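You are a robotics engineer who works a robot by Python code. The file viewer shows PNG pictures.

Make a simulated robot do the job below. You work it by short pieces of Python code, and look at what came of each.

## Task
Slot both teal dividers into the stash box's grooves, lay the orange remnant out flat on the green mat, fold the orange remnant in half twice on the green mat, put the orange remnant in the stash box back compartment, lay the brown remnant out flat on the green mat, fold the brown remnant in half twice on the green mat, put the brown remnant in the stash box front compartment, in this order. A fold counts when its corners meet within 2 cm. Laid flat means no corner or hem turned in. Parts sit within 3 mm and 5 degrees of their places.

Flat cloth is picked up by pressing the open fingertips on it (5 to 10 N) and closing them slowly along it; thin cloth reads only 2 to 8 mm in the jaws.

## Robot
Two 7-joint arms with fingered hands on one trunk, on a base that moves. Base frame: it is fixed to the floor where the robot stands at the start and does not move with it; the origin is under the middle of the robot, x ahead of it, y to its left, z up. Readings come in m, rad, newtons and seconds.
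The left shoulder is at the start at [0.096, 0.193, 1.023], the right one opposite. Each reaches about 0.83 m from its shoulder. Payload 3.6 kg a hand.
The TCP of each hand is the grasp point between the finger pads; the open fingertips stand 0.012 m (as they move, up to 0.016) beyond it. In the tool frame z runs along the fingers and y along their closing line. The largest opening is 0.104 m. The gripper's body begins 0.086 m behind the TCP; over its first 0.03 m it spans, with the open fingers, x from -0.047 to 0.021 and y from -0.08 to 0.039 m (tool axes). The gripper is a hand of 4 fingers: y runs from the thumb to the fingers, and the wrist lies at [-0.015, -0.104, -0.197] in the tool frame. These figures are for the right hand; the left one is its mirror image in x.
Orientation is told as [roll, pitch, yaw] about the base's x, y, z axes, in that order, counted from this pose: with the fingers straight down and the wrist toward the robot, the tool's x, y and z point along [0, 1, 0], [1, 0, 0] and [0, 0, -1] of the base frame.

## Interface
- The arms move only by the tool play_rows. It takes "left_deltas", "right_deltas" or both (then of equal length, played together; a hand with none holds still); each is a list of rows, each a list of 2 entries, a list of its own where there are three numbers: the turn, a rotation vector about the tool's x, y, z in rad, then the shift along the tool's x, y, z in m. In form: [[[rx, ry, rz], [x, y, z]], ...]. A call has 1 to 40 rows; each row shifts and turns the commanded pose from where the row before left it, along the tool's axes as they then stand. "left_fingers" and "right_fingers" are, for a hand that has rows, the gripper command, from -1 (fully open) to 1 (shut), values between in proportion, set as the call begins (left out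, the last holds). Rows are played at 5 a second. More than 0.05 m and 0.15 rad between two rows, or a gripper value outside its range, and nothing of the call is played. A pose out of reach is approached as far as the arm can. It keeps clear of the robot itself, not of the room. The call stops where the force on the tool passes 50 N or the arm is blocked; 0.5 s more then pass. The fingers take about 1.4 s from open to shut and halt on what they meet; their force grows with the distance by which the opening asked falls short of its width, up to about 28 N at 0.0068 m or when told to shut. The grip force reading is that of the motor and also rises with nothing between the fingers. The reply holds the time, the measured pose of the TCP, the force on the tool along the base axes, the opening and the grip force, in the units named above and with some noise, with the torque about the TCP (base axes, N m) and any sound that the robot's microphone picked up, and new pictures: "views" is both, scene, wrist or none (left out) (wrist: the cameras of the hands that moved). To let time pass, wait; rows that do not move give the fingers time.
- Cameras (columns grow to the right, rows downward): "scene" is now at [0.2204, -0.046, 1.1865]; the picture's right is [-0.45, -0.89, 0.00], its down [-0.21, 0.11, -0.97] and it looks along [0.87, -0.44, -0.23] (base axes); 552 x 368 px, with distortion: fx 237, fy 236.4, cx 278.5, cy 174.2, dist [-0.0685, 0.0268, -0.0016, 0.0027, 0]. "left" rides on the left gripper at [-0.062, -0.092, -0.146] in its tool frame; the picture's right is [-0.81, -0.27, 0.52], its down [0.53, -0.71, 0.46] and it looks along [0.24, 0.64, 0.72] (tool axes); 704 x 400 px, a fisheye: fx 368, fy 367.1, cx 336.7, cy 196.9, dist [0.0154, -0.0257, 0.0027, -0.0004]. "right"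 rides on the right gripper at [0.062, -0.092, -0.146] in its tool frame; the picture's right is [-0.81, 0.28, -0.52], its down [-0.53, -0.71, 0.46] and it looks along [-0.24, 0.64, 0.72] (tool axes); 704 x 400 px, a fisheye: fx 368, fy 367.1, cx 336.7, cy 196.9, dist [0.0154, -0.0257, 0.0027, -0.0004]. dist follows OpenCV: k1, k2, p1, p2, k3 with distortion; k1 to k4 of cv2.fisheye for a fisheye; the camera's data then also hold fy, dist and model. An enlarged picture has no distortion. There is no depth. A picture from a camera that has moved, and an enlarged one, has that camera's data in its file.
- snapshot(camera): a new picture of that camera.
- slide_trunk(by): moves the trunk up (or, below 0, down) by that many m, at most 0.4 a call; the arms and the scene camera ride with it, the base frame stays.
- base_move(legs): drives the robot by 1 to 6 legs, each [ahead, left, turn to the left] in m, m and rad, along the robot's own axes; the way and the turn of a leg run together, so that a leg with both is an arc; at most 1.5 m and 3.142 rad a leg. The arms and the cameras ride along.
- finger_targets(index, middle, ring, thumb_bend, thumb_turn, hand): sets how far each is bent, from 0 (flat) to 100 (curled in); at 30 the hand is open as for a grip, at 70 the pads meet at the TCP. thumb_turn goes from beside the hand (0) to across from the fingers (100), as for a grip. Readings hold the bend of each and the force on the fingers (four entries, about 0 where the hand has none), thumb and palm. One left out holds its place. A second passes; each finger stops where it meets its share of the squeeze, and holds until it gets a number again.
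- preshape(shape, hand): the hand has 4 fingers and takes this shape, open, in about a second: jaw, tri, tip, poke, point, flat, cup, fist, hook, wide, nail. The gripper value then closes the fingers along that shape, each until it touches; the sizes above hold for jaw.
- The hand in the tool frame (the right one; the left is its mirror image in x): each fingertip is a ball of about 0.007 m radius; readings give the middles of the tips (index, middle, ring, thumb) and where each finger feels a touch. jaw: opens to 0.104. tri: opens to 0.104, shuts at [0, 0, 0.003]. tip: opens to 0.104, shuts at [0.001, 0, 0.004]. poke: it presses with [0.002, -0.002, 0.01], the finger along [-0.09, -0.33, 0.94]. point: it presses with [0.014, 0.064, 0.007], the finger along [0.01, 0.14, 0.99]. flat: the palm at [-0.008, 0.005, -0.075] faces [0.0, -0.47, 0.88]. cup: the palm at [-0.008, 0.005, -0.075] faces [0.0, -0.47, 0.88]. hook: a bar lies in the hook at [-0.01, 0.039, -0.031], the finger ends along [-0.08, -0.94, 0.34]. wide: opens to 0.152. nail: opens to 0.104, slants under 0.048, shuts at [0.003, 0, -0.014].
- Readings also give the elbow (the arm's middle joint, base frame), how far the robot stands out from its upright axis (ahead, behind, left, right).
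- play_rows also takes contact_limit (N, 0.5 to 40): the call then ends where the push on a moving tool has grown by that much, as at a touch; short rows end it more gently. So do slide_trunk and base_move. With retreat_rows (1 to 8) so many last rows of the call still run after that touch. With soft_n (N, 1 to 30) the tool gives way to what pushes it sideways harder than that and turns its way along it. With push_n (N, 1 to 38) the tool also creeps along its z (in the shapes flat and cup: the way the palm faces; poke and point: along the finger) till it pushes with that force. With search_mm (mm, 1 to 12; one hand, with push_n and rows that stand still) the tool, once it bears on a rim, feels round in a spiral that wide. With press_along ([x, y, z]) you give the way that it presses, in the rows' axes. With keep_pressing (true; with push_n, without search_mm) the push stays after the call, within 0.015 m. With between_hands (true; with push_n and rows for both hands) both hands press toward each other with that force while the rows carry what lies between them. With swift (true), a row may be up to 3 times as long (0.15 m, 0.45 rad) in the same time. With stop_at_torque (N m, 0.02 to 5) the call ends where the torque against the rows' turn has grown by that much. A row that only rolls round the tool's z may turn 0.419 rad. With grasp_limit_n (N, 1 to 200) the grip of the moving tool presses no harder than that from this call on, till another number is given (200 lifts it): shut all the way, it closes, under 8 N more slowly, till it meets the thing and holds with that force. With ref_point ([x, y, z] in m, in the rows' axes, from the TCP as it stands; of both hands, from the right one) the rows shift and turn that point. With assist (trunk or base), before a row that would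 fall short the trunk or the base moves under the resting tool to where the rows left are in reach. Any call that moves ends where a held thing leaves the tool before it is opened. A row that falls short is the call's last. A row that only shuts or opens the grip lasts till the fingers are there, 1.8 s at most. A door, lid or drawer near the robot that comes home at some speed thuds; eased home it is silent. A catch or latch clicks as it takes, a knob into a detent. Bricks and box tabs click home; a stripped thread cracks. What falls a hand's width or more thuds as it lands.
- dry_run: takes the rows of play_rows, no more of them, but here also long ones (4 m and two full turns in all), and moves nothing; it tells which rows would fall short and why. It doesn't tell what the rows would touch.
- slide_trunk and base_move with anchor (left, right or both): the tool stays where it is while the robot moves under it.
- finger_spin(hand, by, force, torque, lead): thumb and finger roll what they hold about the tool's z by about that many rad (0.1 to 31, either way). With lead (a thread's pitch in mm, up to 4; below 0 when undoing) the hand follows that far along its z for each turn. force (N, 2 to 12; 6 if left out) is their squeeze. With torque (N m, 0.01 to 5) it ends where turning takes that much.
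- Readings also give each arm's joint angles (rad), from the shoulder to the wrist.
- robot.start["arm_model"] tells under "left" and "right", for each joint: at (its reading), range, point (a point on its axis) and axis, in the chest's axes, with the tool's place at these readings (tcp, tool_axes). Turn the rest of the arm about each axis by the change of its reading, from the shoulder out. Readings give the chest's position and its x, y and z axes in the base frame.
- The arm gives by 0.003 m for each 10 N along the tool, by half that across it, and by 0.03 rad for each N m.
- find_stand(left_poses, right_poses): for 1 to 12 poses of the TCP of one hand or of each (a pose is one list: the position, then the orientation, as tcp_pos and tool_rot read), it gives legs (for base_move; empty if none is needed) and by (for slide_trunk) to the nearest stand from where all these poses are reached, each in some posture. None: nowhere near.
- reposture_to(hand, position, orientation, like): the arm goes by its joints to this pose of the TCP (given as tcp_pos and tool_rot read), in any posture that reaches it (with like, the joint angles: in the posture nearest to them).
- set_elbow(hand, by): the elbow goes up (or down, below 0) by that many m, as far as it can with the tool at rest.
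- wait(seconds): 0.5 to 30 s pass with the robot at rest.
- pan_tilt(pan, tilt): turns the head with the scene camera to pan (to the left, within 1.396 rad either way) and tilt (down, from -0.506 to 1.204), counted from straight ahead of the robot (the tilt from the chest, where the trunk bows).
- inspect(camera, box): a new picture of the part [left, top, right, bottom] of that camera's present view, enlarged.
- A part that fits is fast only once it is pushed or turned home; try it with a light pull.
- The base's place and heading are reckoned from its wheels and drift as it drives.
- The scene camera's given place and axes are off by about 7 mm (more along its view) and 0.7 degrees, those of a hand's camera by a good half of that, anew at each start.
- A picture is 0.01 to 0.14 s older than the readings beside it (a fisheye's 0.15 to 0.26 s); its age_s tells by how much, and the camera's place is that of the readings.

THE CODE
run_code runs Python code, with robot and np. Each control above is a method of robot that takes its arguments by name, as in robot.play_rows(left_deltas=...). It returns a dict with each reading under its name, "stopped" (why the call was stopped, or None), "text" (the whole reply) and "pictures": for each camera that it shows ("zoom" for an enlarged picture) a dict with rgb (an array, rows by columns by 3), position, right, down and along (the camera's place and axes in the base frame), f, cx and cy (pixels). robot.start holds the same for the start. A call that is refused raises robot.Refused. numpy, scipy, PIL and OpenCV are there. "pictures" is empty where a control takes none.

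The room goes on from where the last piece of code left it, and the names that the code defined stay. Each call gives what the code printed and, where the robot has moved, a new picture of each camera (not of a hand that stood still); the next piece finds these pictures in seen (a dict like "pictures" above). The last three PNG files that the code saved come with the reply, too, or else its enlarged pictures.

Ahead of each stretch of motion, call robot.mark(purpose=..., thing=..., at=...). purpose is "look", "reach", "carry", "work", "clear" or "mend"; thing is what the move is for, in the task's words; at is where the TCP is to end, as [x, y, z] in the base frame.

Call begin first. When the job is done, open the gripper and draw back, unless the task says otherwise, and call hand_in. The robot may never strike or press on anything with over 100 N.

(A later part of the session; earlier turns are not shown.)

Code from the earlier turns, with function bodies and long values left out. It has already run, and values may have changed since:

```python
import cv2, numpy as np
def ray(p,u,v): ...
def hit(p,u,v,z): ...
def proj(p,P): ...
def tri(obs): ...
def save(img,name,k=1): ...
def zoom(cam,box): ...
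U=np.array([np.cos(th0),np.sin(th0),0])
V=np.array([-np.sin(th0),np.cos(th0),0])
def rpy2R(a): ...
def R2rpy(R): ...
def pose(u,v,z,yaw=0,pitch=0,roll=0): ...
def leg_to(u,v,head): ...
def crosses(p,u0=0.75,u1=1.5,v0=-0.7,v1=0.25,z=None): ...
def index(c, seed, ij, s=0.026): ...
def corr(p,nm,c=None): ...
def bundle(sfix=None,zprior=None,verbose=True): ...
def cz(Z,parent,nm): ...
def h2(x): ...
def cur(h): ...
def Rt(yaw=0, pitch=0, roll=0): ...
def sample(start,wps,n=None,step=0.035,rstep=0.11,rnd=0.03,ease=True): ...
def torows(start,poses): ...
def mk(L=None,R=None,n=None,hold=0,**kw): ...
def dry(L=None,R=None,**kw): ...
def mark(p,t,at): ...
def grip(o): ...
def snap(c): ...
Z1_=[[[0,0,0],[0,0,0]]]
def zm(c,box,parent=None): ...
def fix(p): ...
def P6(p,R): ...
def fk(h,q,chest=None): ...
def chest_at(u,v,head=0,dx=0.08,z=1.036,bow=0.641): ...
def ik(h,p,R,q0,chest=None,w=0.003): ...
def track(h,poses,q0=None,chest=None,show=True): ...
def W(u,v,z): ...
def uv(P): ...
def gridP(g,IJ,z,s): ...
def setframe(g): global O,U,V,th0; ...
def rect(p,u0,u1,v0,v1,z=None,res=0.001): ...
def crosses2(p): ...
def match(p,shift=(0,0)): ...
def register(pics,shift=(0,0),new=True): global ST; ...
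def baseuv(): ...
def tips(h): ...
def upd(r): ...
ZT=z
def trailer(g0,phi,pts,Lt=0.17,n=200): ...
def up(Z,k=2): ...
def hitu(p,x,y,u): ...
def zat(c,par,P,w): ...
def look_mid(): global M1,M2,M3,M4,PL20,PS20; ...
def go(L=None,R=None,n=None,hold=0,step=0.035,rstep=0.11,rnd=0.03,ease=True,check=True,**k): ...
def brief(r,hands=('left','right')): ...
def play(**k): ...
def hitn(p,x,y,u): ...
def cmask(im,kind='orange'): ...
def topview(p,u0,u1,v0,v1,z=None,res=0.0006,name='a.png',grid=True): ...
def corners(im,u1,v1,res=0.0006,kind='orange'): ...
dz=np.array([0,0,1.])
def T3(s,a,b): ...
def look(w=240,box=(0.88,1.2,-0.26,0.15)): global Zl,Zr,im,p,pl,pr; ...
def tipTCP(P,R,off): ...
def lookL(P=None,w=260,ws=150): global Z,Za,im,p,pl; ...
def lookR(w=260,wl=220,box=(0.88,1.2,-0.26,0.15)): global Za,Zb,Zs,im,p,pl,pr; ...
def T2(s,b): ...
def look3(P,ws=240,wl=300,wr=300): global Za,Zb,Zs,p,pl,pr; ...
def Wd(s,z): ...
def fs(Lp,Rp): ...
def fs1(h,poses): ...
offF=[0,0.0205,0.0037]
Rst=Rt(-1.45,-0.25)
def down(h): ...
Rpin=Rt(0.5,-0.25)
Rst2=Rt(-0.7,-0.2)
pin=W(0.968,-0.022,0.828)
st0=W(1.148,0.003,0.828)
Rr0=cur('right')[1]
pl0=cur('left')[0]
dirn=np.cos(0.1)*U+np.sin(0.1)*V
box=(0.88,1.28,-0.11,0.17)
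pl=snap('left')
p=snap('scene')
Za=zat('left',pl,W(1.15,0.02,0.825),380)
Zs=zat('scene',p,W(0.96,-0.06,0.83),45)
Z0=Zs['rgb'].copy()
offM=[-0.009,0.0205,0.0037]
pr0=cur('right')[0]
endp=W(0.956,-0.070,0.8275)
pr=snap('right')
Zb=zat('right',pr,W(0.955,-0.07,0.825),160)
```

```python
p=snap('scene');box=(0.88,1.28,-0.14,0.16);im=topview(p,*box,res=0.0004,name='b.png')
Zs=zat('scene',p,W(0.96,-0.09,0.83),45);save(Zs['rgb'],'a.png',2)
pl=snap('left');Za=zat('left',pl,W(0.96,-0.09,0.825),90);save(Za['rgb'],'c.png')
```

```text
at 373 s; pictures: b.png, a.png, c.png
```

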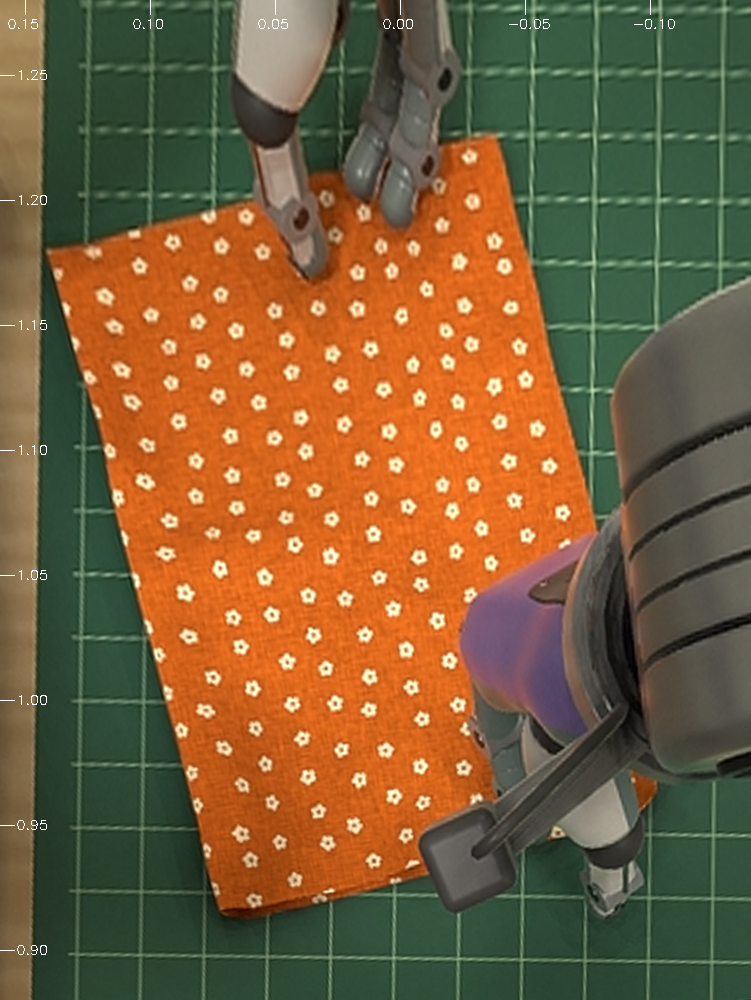

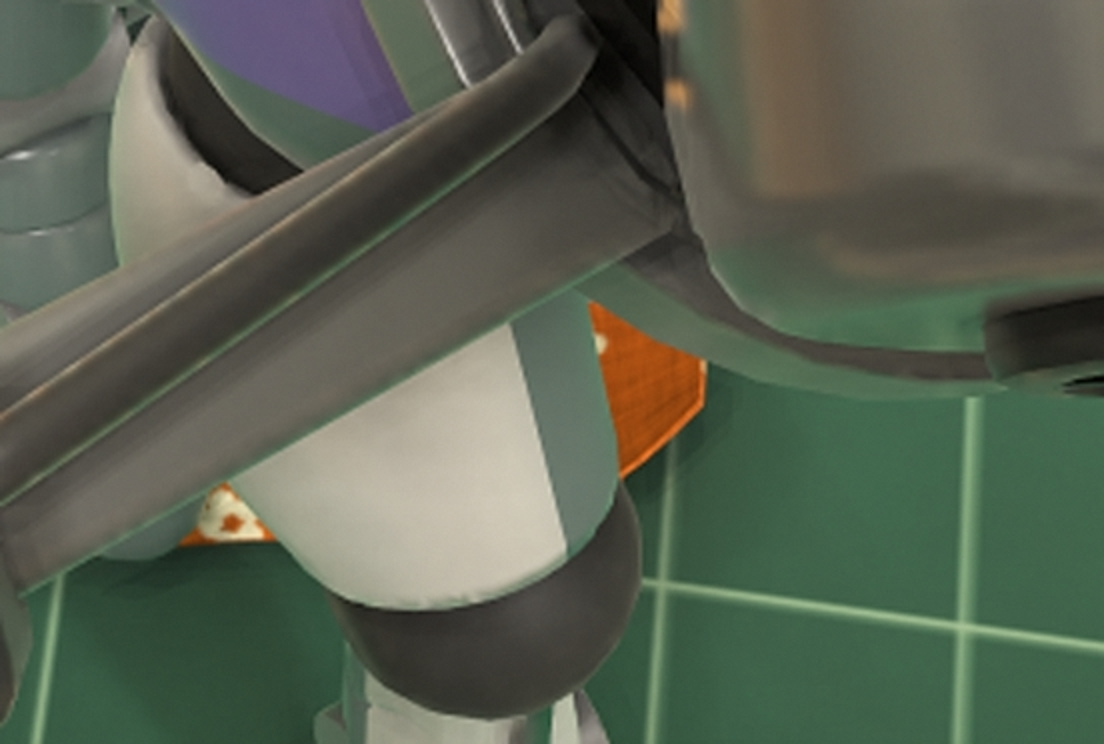

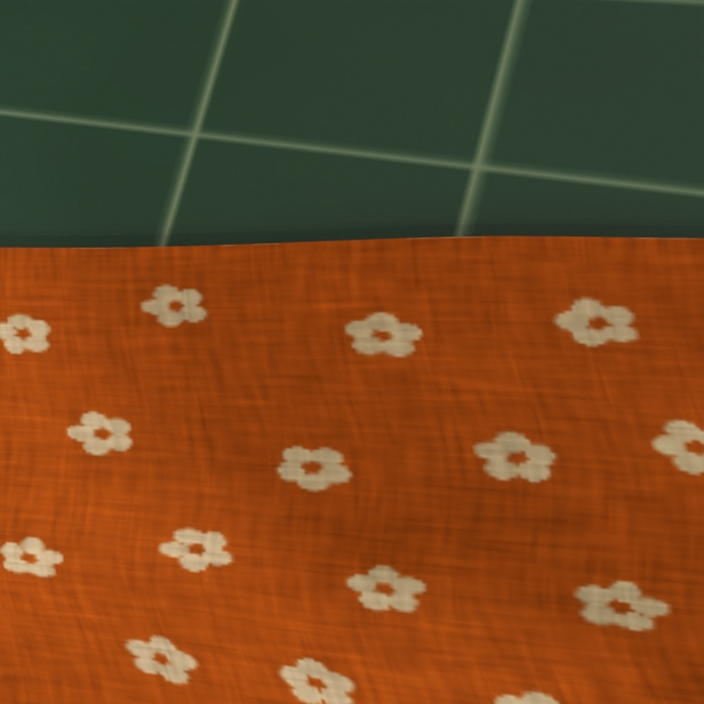

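```python
tp=uv(hit(Zs,h2(703),h2(405),0.838));print(tp)
pr0=cur('right')[0]
endp=W(tp[0]+0.002,tp[1]+0.001,0.8285)
mark('mend','orange remnant, curled corner',tipTCP(endp,Rpin,offM))
r=go(R=[(pr0+0.012*dz,Rpin),(tipTCP(endp+0.016*U+0.014*V+0.009*dz,Rpin,offM),Rpin),(tipTCP(endp+0.004*dz,Rpin,offM),Rpin),(tipTCP(endp,Rpin,offM),Rpin)],rnd=0.002,step=0.012)
r=play(right_deltas=Z1_*25,push_n=5,press_along=down('right'))
tips('right')
pr=snap('right');Zb=zat('right',pr,W(0.96,-0.10,0.825),160);save(Zb['rgb'],'a.png')
```

```text
[ 0.9548 -0.1012  0.838 ]
t 374.3 stopped None
right [ 0.9362 -0.1019  0.8365] F [1.3, 0.5, 3.4] open 0.0262 gf 0.0 ff [2.3, 0.0, 0.1, 0.0, 0.1, 0.0] elb [ 0.89 -0.42  1.11] q [ 1.82  0.62 -1.8   2.21  0.83 -1.25  1.23]
t 379.8 stopped None
right [ 0.936  -0.1018  0.8368] F [1.3, -0.4, 5.3] open 0.026 gf 0.0 ff [4.9, 0.1, 0.0, 0.0, 0.1, 0.1] elb [ 0.89 -0.43  1.11] q [ 1.82  0.62 -1.8   2.21  0.83 -1.25  1.23]
tips uv [[0.9476, -0.0859, 0.8285], [0.9572, -0.1004, 0.8275], [0.9535, -0.1215, 0.8924], [0.9179, -0.1117, 0.8399]]
touch [[0.9499, -0.0888, 0.8198], None, None, None]
at 380 s; pictures: scene, right, a.png
```

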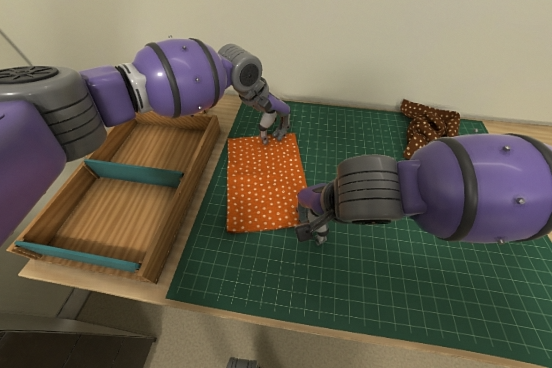

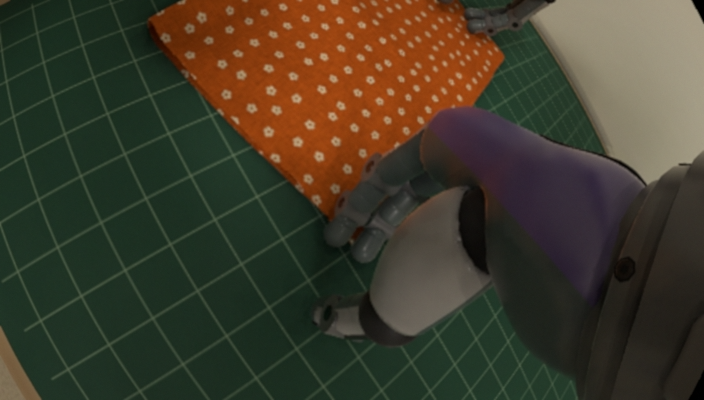

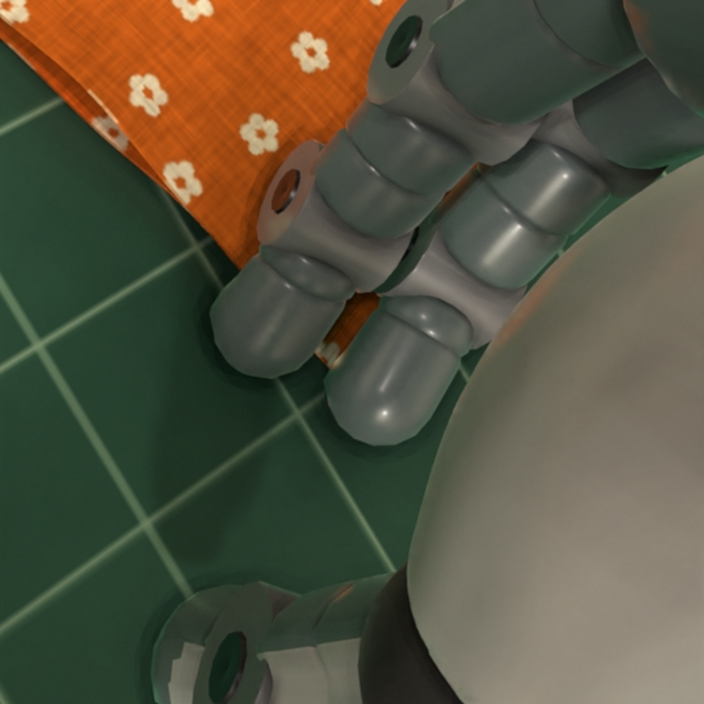

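```python
RmL=Rt(0.25-0.06,0,-0.08);RmR=Rt(0.25+0.06,0,0.08)
ax=np.cos(0.25)*U+np.sin(0.25)*V
mL=W(1.0524,0.0886,0.83)+0.003*ax;mR=W(1.086,-0.045,0.83)+0.003*ax
pl0,Rl0=cur('left');pr0=cur('right')[0]
mark('reach','orange remnant, middle line',mL)
r=go(L=[(pl0+0.035*dz,Rl0),(mL+0.06*dz+0.04*U+0.02*V,Rt(-0.1,0)),(mL+0.028*dz,RmL)],R=[(pr0+0.035*dz,Rpin),(mR+0.06*dz-0.04*U-0.05*V,RmR),(mR+0.028*dz,RmR)],left_fingers=grip(0.066),right_fingers=grip(0.066),rnd=0.015,hold=1)
tips('left');tips('right')
pl=snap('left');pr=snap('right');p=snap('scene')
ims=[rect(q_,*box,ZT+0.003,0.0006) for q_ in(pl,pr)];im=topview(p,*box,res=0.0006,name='b.png');save(np.hstack(ims+[im]),'a.png')
Zs=zat('scene',p,W(0.96,-0.09,0.83),45);save(Zs['rgb'],'b.png',2)
```

```text
t 382.8 stopped None
left [1.0559 0.0904 0.8584] F [0.2, -1.2, -1.0] open 0.0673 gf 0.0 ff [0.0, 0.1, 0.0, 0.0, 0.0, 0.1] elb [0.82 0.36 1.1 ] q [ 1.66  0.96 -1.56  2.13  0.57 -1.3   1.56]
right [ 1.0886 -0.045   0.8554] F [-0.4, 0.1, -0.6] open 0.0669 gf 0.0 ff [0.0, 0.0, 0.0, 0.1, 0.0, 0.0] elb [ 0.91 -0.37  1.1 ] q [ 1.79  0.44 -1.67  1.77  0.73 -1.07  1.25]
tips uv [[1.0969, 0.0882, 0.855], [1.0937, 0.1072, 0.8539], [1.0433, 0.118, 0.9109], [1.0167, 0.0833, 0.8558]]
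tips uv [[1.1238, -0.0243, 0.8512], [1.1283, -0.0393, 0.8509], [1.0909, -0.0757, 0.9086], [1.0492, -0.0578, 0.8532]]
at 383 s; pictures: scene, right, left, a.png, b.png
```

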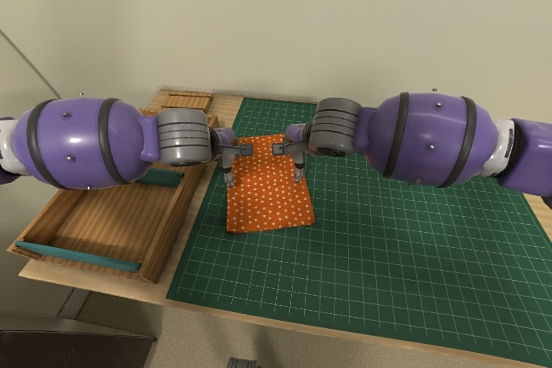

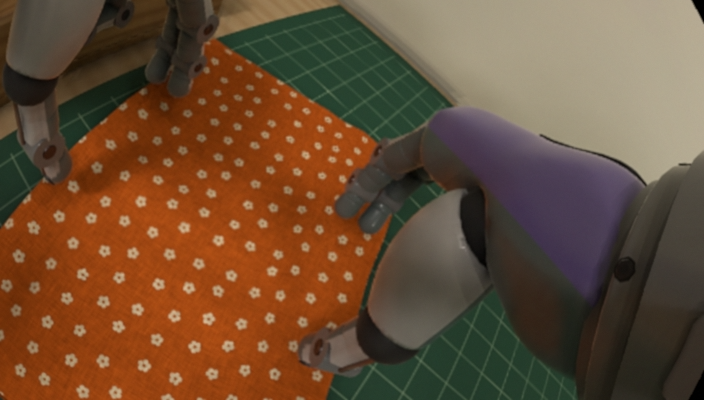

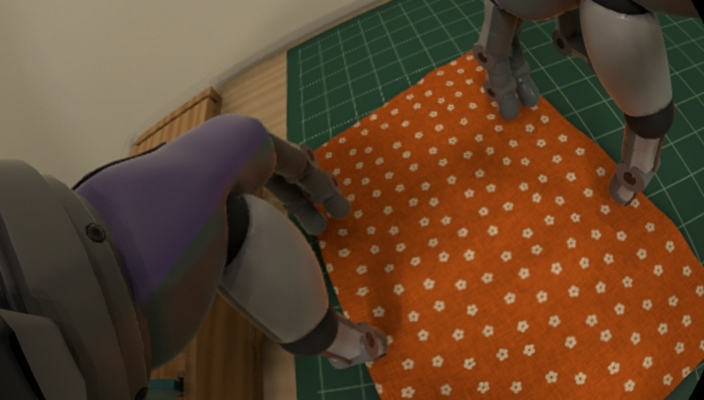

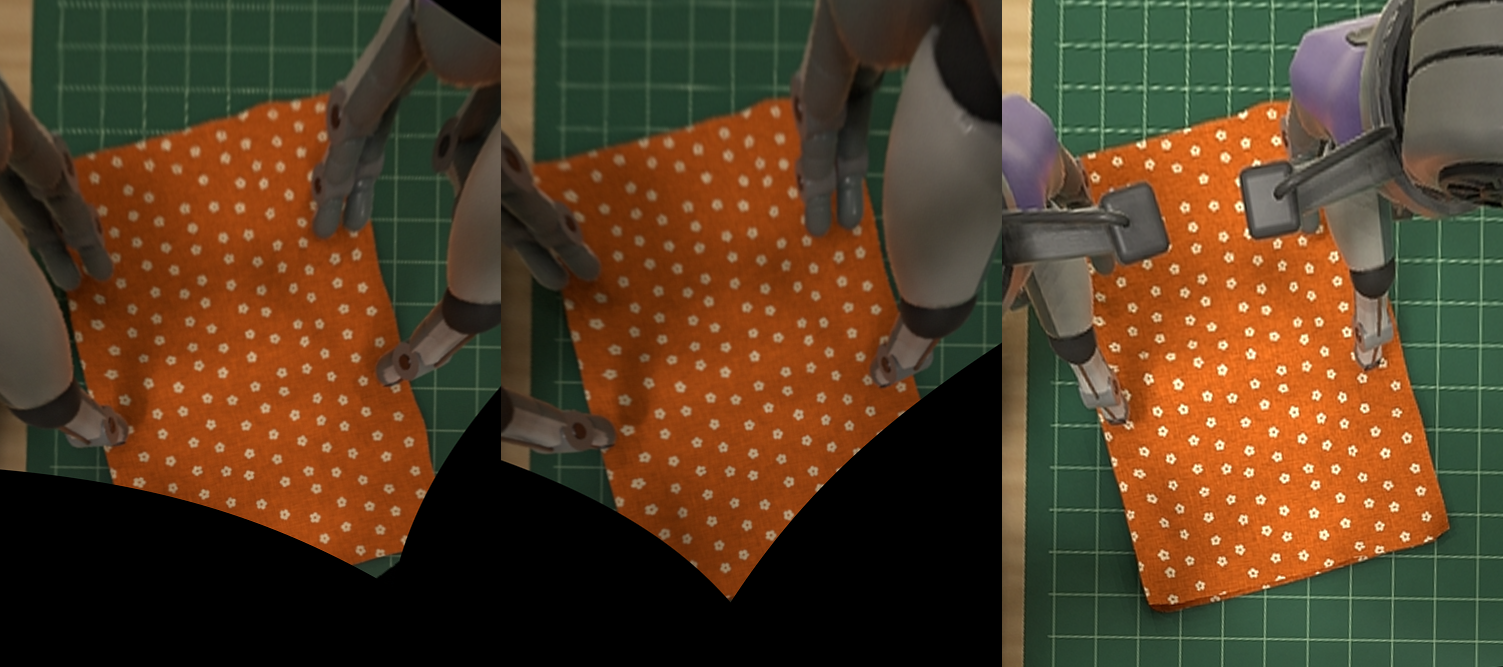

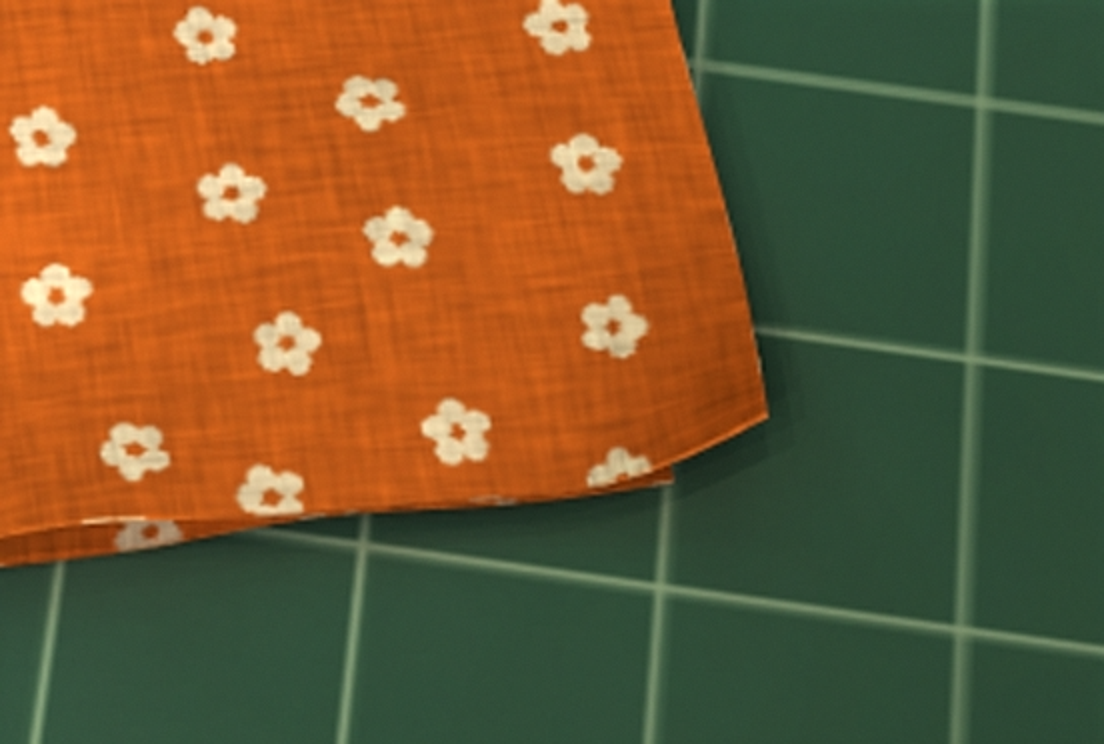

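```python
mark('work','orange remnant, second fold',mL)
r=go(L=[(mL+0.012*dz,RmL),(mL,RmL)],R=[(mR+0.012*dz,RmR),(mR,RmR)],n=5,rnd=0.002,contact_limit=3)
r=play(left_deltas=Z1_*3,right_deltas=Z1_*3,push_n=8)
tips('left');tips('right')
r=play(left_deltas=Z1_*14,right_deltas=Z1_*14,left_fingers=1,right_fingers=1,grasp_limit_n=7,push_n=8)
tips('left');tips('right')
pl=snap('left');pr=snap('right');p=snap('scene')
Za=zat('left',pl,W(1.07,0.02,0.83),380);Zb=zat('right',pr,W(1.07,0.02,0.83),380);save(np.hstack([Za['rgb'],Zb['rgb']]),'a.png')
im=topview(p,*box,res=0.0004,name='b.png')
```

```text
t 384.7 stopped stopped in row 5 (left hand): the force on the tool changed by as much as was asked; the commanded pose now lies on the row's line, as far along as the tool got
left [1.056  0.0894 0.8339] F [-0.1, 0.3, -0.2] open 0.0673 gf 0.1 ff [0.0, 0.0, 0.0, 0.0, 0.0, 0.0] elb [0.82 0.35 1.09] q [ 1.62  0.94 -1.59  2.09  0.51 -1.25  1.59]
right [ 1.0885 -0.0452  0.8335] F [-0.2, 0.1, 1.4] open 0.067 gf 0.1 ff [0.1, 0.1, 0.1, 0.0, 0.0, 0.0] elb [ 0.91 -0.37  1.09] q [ 1.76  0.43 -1.7   1.74  0.67 -1.04  1.28]
t 385.8 stopped None
left [1.0573 0.09   0.8332] F [-0.5, 1.5, 7.3] open 0.0681 gf 0.1 ff [0.0, 0.0, 0.0, 0.0, 0.0, 0.0] elb [0.82 0.35 1.09] q [ 1.62  0.94 -1.59  2.09  0.51 -1.25  1.59]
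right [ 1.0892 -0.0446  0.8325] F [-1.1, -0.2, 7.7] open 0.067 gf 0.0 ff [0.1, 0.0, 0.1, 0.1, 0.0, 0.1] elb [ 0.91 -0.37  1.09] q [ 1.75  0.43 -1.7   1.74  0.66 -1.04  1.28]
tips uv [[1.0982, 0.0878, 0.83], [1.0956, 0.1046, 0.83], [1.0444, 0.1179, 0.8854], [1.0161, 0.0813, 0.8297]]
tips uv [[1.1247, -0.0244, 0.8288], [1.1296, -0.0414, 0.8282], [1.0903, -0.0752, 0.8858], [1.0492, -0.0572, 0.8289]]
t 389.1 stopped None
left [1.0582 0.0884 0.8331] F [-0.5, -0.2, 7.1] open 0.0033 gf 6.6 ff [0.1, 0.1, 0.0, 0.0, 0.0, 0.0] elb [0.82 0.35 1.09] q [ 1.62  0.94 -1.59  2.09  0.5  -1.25  1.59]
right [ 1.0894 -0.0439  0.8329] F [-0.3, 1.5, 9.3] open 0.0012 gf 6.9 ff [0.0, 0.0, 0.0, 0.1, 0.1, 0.0] elb [ 0.91 -0.37  1.09] q [ 1.76  0.43 -1.69  1.74  0.66 -1.04  1.28]
tips uv [[1.0607, 0.08, 0.83], [1.0605, 0.0977, 0.8297], [1.0454, 0.1164, 0.8853], [1.0386, 0.0839, 0.8302]]
tips uv [[1.0848, -0.0356, 0.8308], [1.0955, -0.0509, 0.8284], [1.0906, -0.0747, 0.8861], [1.0719, -0.0492, 0.8298]]
at 389 s; pictures: scene, right, left, a.png, b.png
```

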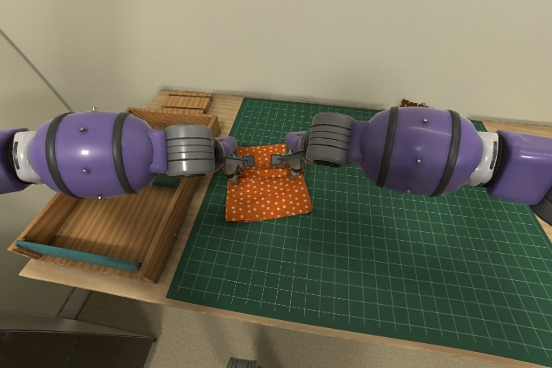

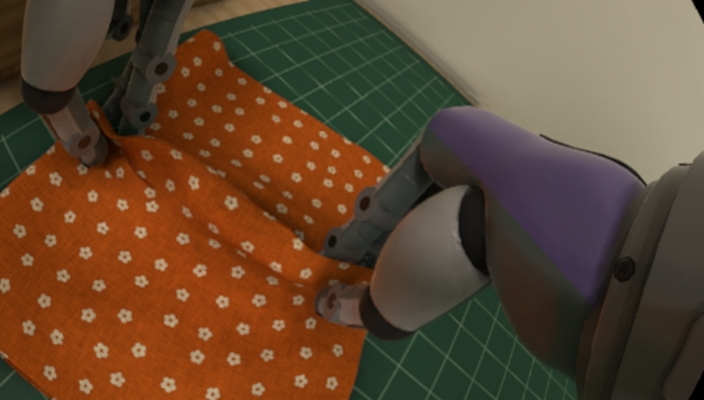

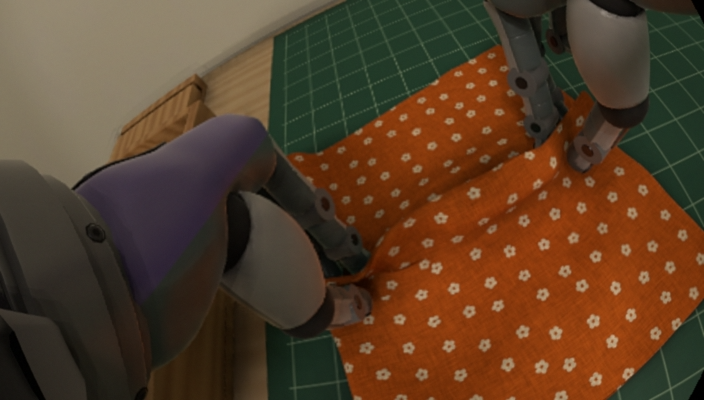

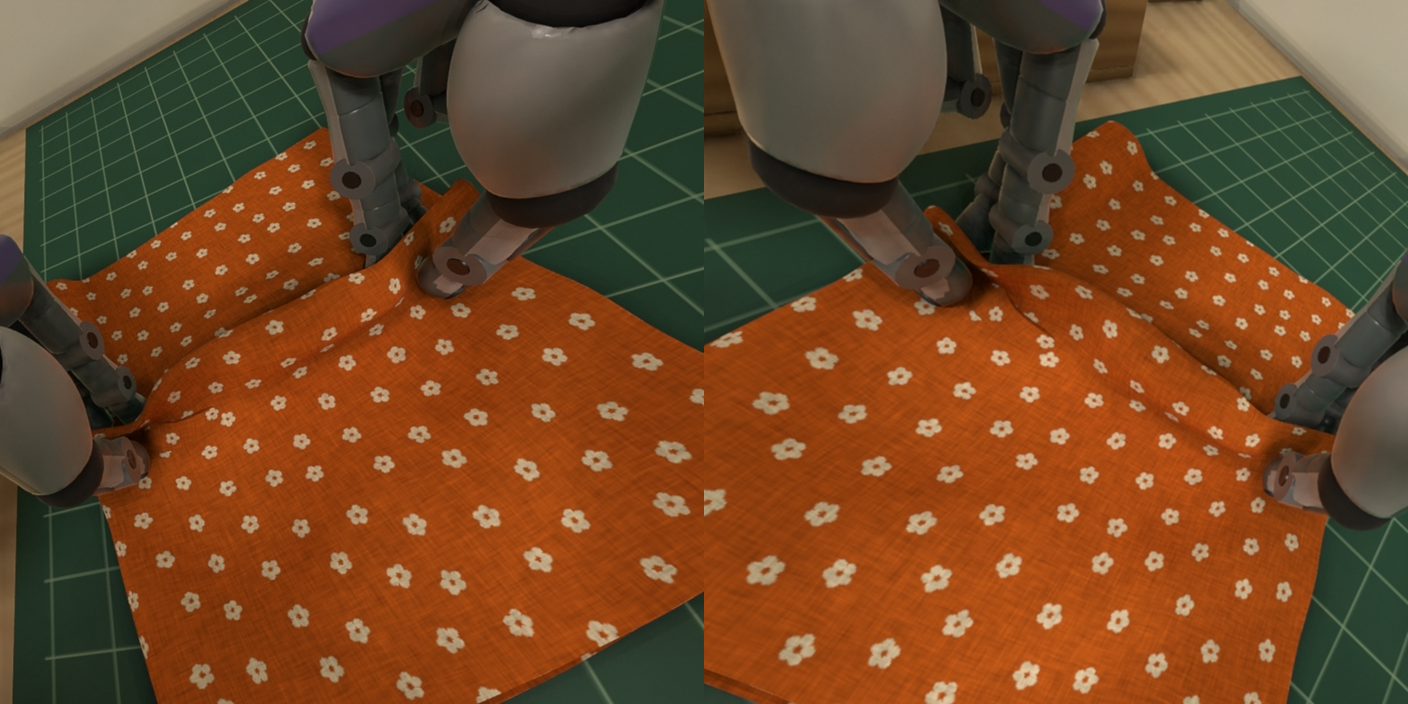

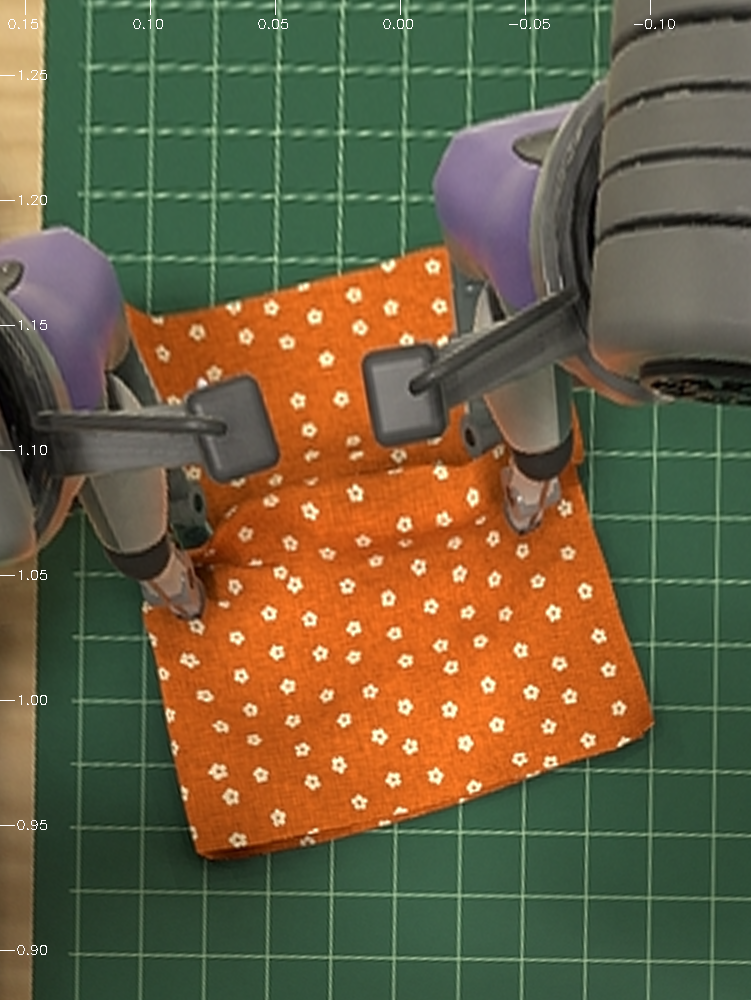

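```python
pl0,pr0=cur('left')[0],cur('right')[0]
mark('work','orange remnant, second fold',pl0+0.04*dz)
r=go(L=[(pl0+0.04*dz,RmL)],R=[(pr0+0.04*dz,RmR)],grasp_limit_n=14,step=0.02)
pl=snap('left');pr=snap('right');p=snap('scene')
Za=zat('left',pl,W(1.05,0.0,0.84),380);Zb=zat('right',pr,W(1.05,0.02,0.84),380);save(np.hstack([Za['rgb'],Zb['rgb']]),'a.png')
Zs=zat('scene',p,W(1.05,0.02,0.85),160);save(Zs['rgb'],'b.png',2)
```

```text
t 390.5 stopped None
left [1.0565 0.0892 0.8716] F [0.1, -0.1, 0.1] open 0.0001 gf 14.0 ff [0.0, 0.0, 0.0, 0.1, 0.1, 0.0] elb [0.83 0.35 1.11] q [ 1.68  0.96 -1.54  2.15  0.6  -1.32  1.55]
right [ 1.0894 -0.043   0.8673] F [0.0, 0.3, 0.5] open 0.0 gf 13.7 ff [0.0, 0.0, 0.0, 0.1, 0.0, 0.1] elb [ 0.91 -0.38  1.11] q [ 1.81  0.45 -1.64  1.79  0.75 -1.1   1.25]
at 391 s; pictures: scene, right, left, a.png, b.png
```

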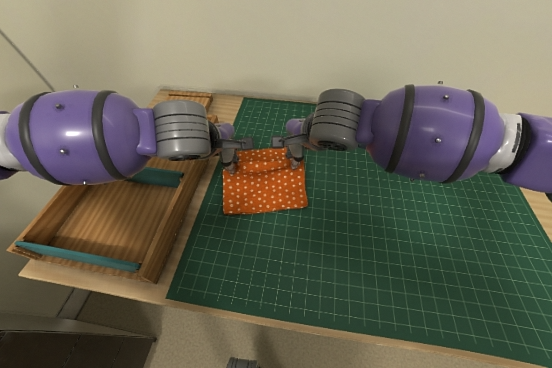

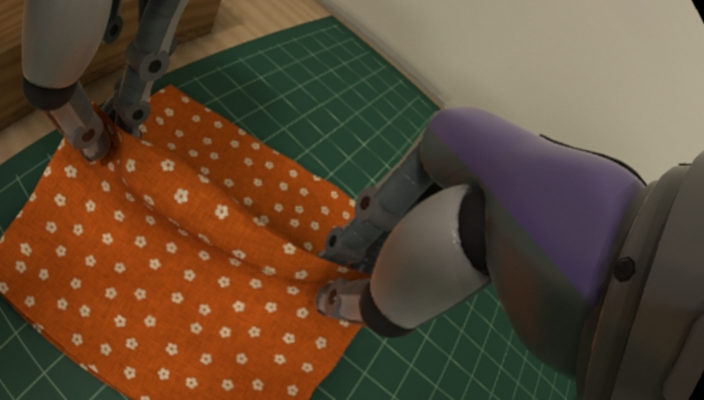

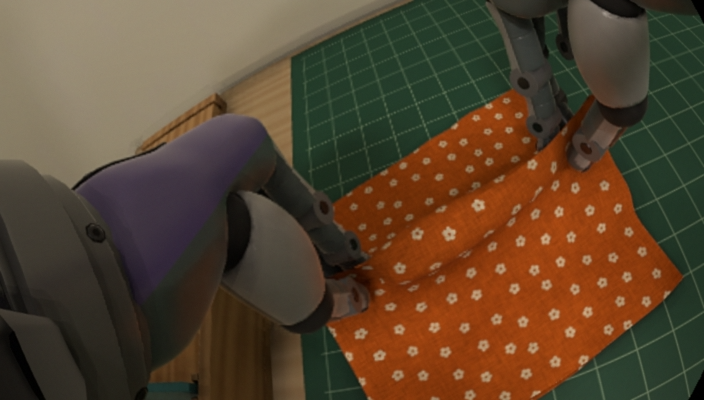

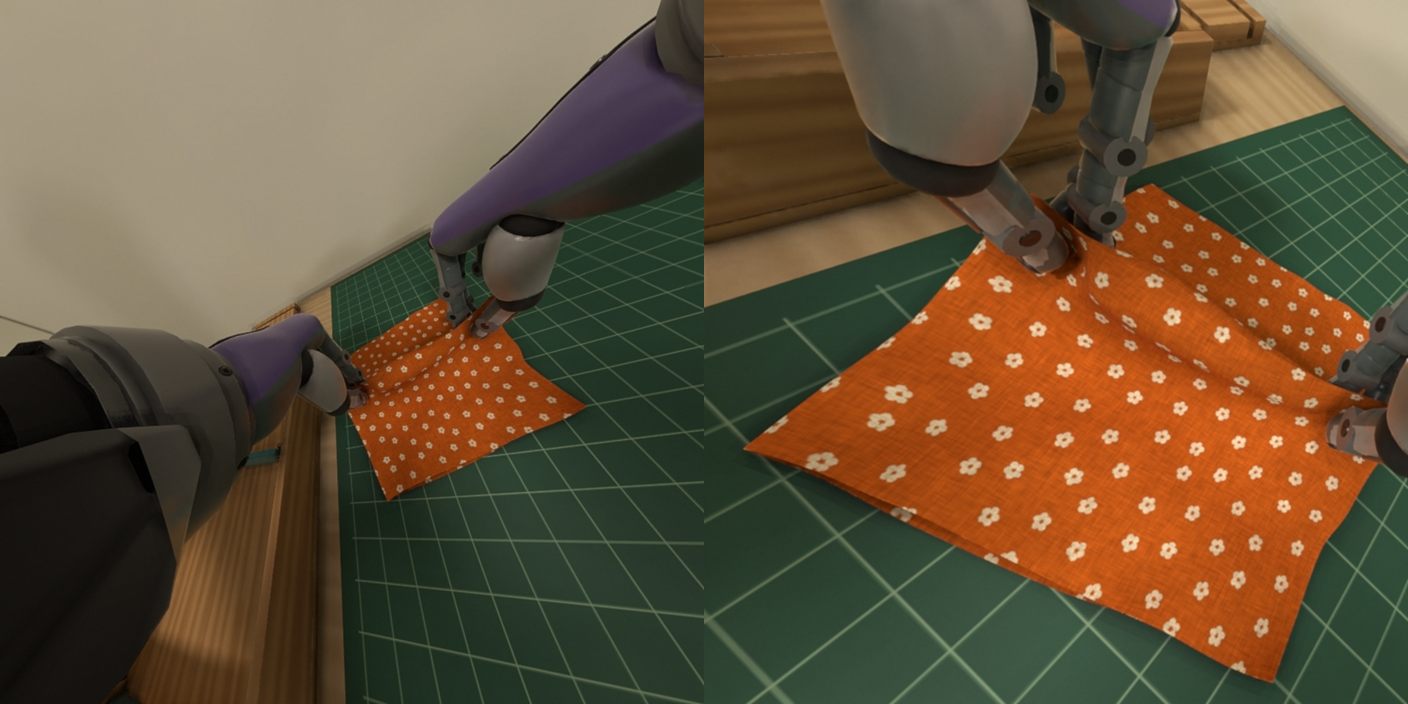

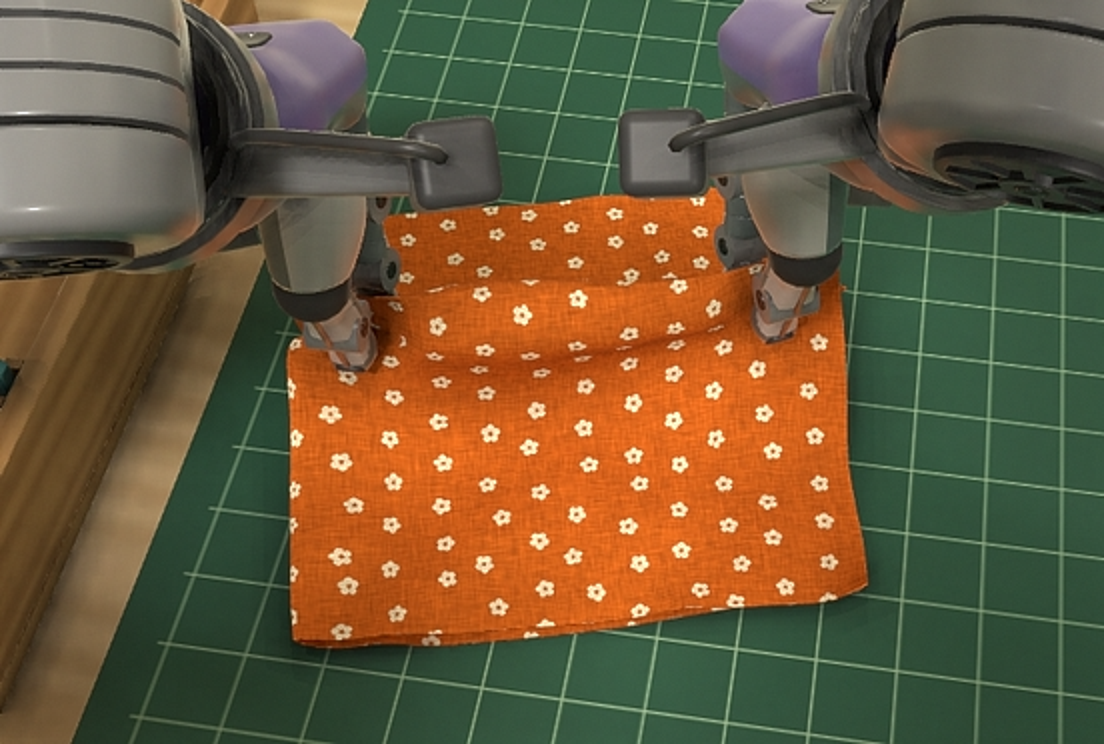

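```python
sp=np.linalg.norm((cur('left')[0]-cur('right')[0])[:2]);print(sp)
def pair(u,v,z,yaw=0,pitch=0,sp_=None,toe=0.06,ro=0.08):
    s_=(sp if sp_ is None else sp_)/2;e=-np.sin(yaw)*U+np.cos(yaw)*V
    return (W(u,v,z)+s_*e,Rt(yaw-toe,pitch,-ro)),(W(u,v,z)-s_*e,Rt(yaw+toe,pitch,ro))
def gop(path,**k):
    P=[pair(*x) for x in path];return go(L=[a for a,b in P],R=[b for a,b in P],**k)
def dryp(path,**k):
    P=[pair(*x) for x in path];dry(L=[a for a,b in P],R=[b for a,b in P],**k)
dryp([(1.07,0.02,0.95,0.2),(1.02,0.0,0.965,0),(1.10,0,0.925),(1.18,0,0.875),(1.24,0,0.845)])
mark('work','orange remnant, second fold',pair(1.02,0,0.965)[0][0])
r=gop([(1.07,0.02,0.95,0.2),(1.02,0.0,0.965,0)],step=0.02,rnd=0.015,hold=2)
look3(W(1.02,0.0,0.90),200,330,330)
```

```text
0.1361997430247209
every row is in reach
left fingertips at the last pose, as now bent (base frame): [[1.072, -0.619, 0.84], [1.083, -0.609, 0.839], [1.092, -0.586, 0.906], [1.065, -0.605, 0.839]]
right fingertips at the last pose, as now bent (base frame): [[1.007, -0.722, 0.844], [1.0, -0.739, 0.843], [0.985, -0.753, 0.909], [0.99, -0.722, 0.843]]
t 393.2 stopped None
left [1.019  0.0687 0.9631] F [0.1, -0.1, -0.5] open 0.0001 gf 13.5 ff [0.1, 0.0, 0.0, 0.1, 0.1, 0.0] elb [0.81 0.37 1.14] q [ 1.84  1.04 -1.43  2.34  0.88 -1.35  1.32]
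right [ 1.0193 -0.0687  0.9665] F [0.8, 0.6, 0.0] open 0.0 gf 14.2 ff [0.0, 0.0, 0.1, 0.0, 0.1, 0.0] elb [ 0.91 -0.4   1.16] q [ 1.96  0.52 -1.55  2.18  0.85 -1.53  1.62]
at 395 s; pictures: scene, right, left, a.png, b.png
```

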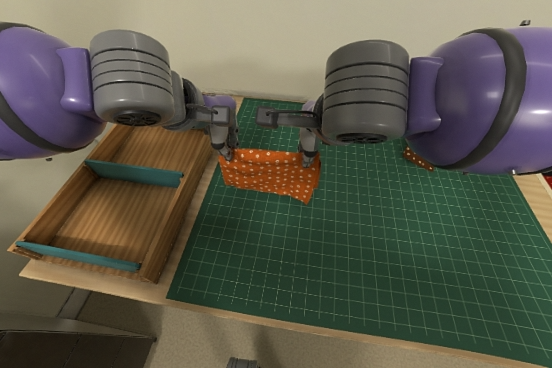

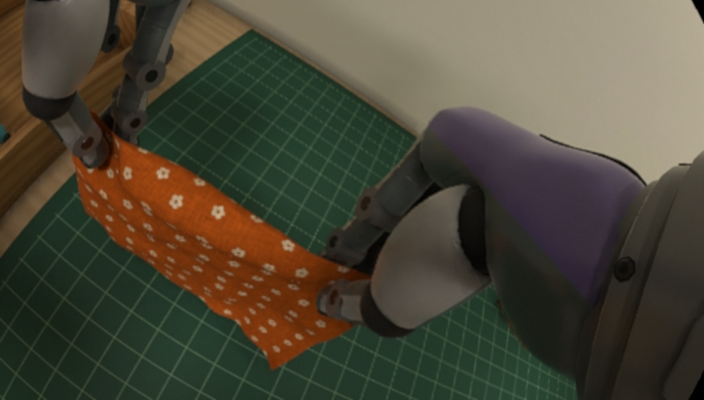

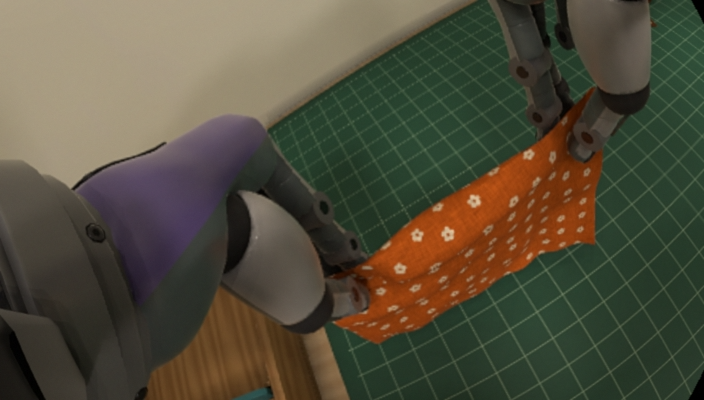

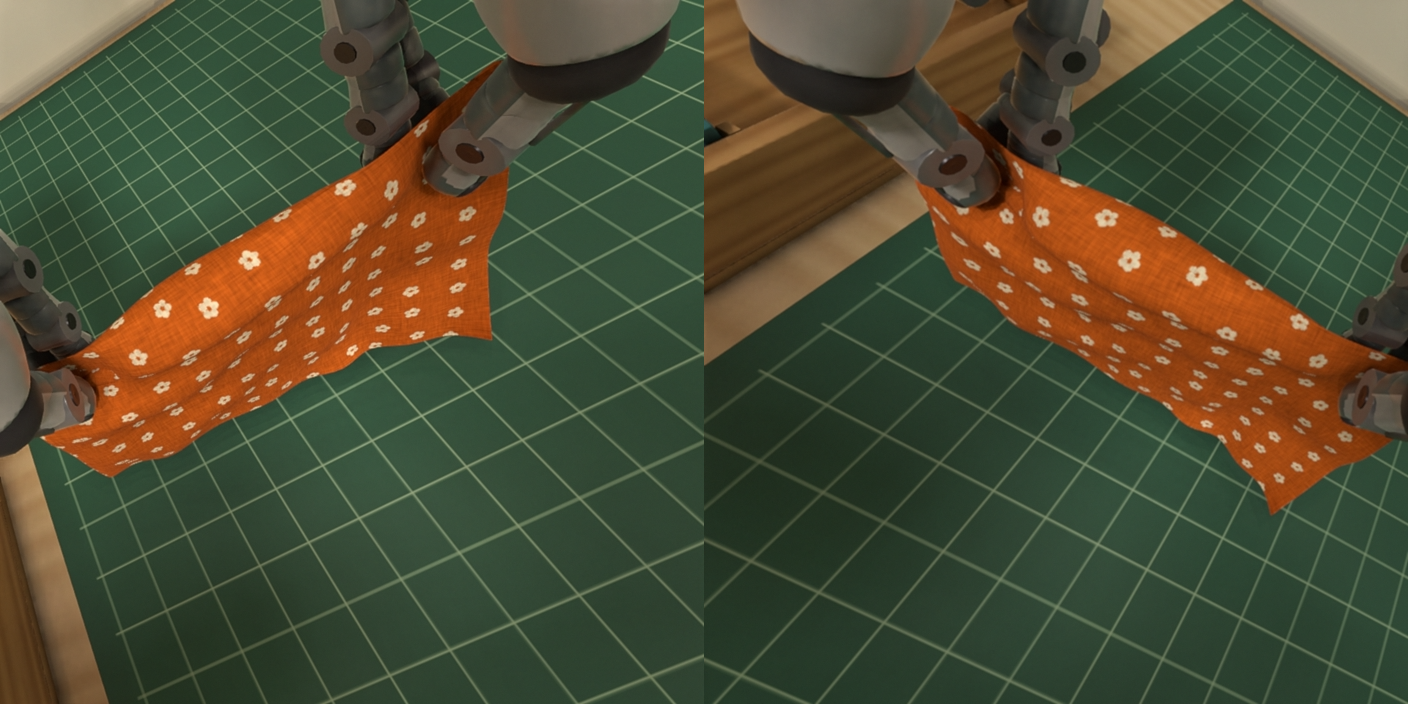

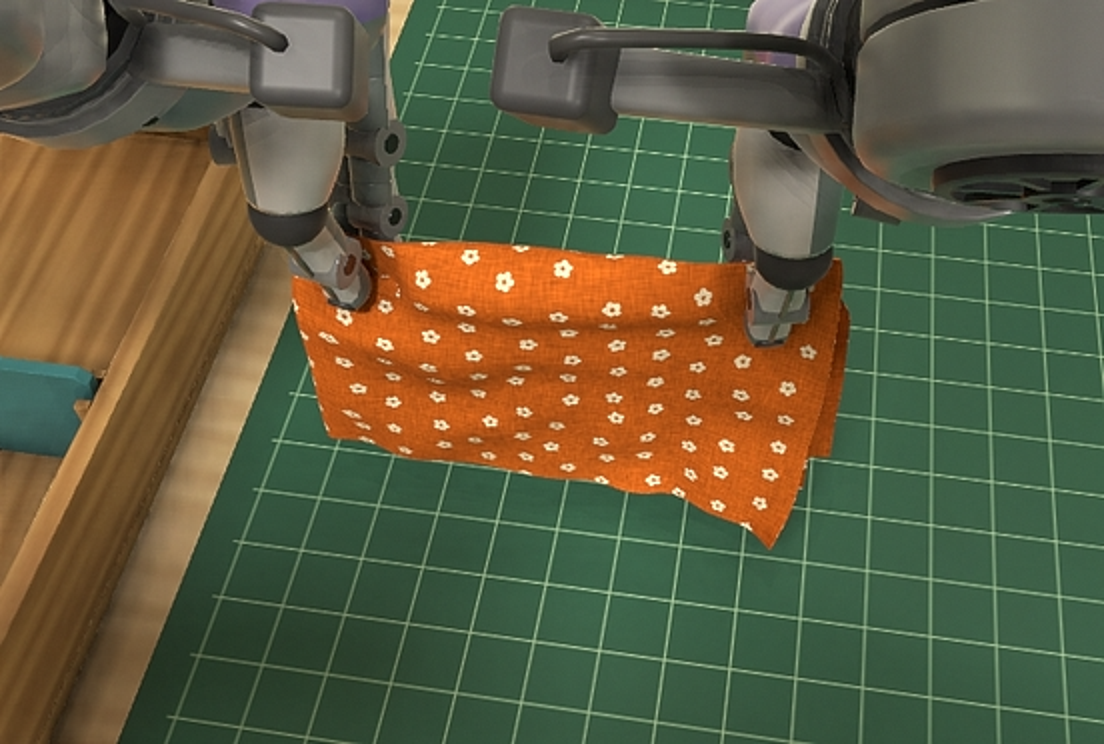

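```python
path=[(1.025,0,0.937),(1.10,0,0.912),(1.16,0,0.875,0,-0.2),(1.20,0,0.847,0,-0.35)]
dryp(path)
```

```text
every row is in reach
left fingertips at the last pose, as now bent (base frame): [[1.038, -0.599, 0.845], [1.048, -0.588, 0.842], [1.076, -0.579, 0.908], [1.031, -0.584, 0.849]]
right fingertips at the last pose, as now bent (base frame): [[0.974, -0.7, 0.845], [0.966, -0.717, 0.843], [0.971, -0.743, 0.907], [0.957, -0.701, 0.849]]
at 395 s; pictures: scene
```

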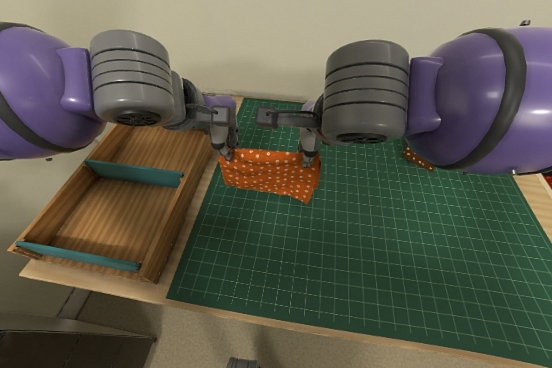

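```python
mark('work','orange remnant, second fold',pair(*path[-1])[0][0])
r=gop(path,step=0.02,rnd=0.012)
pl=snap('left');pr=snap('right');p=snap('scene')
Za=zat('left',pl,W(1.13,-0.03,0.83),380);Zb=zat('right',pr,W(1.13,0.03,0.83),380);save(np.hstack([Za['rgb'],Zb['rgb']]),'a.png')
box=(1.04,1.28,-0.13,0.13);im=topview(p,*box,res=0.0003,name='b.png')
```

```text
t 398.4 stopped None
left [1.2016 0.0665 0.8474] F [-0.3, -0.8, -0.2] open 0.0001 gf 14.6 ff [0.0, 0.1, 0.0, 0.0, 0.1, 0.0] elb [0.92 0.23 1.11] q [ 1.79  0.46 -1.46  1.02  1.29 -1.15  0.57]
right [ 1.2012 -0.0694  0.8463] F [-0.2, 0.6, 0.3] open 0.0 gf 14.1 ff [0.0, 0.1, 0.0, 0.0, 0.0, 0.1] elb [ 0.93 -0.26  1.11] q [ 1.82  0.07 -1.52  0.76  1.26 -1.15  0.7 ]
at 399 s; pictures: scene, right, left, a.png, b.png
```

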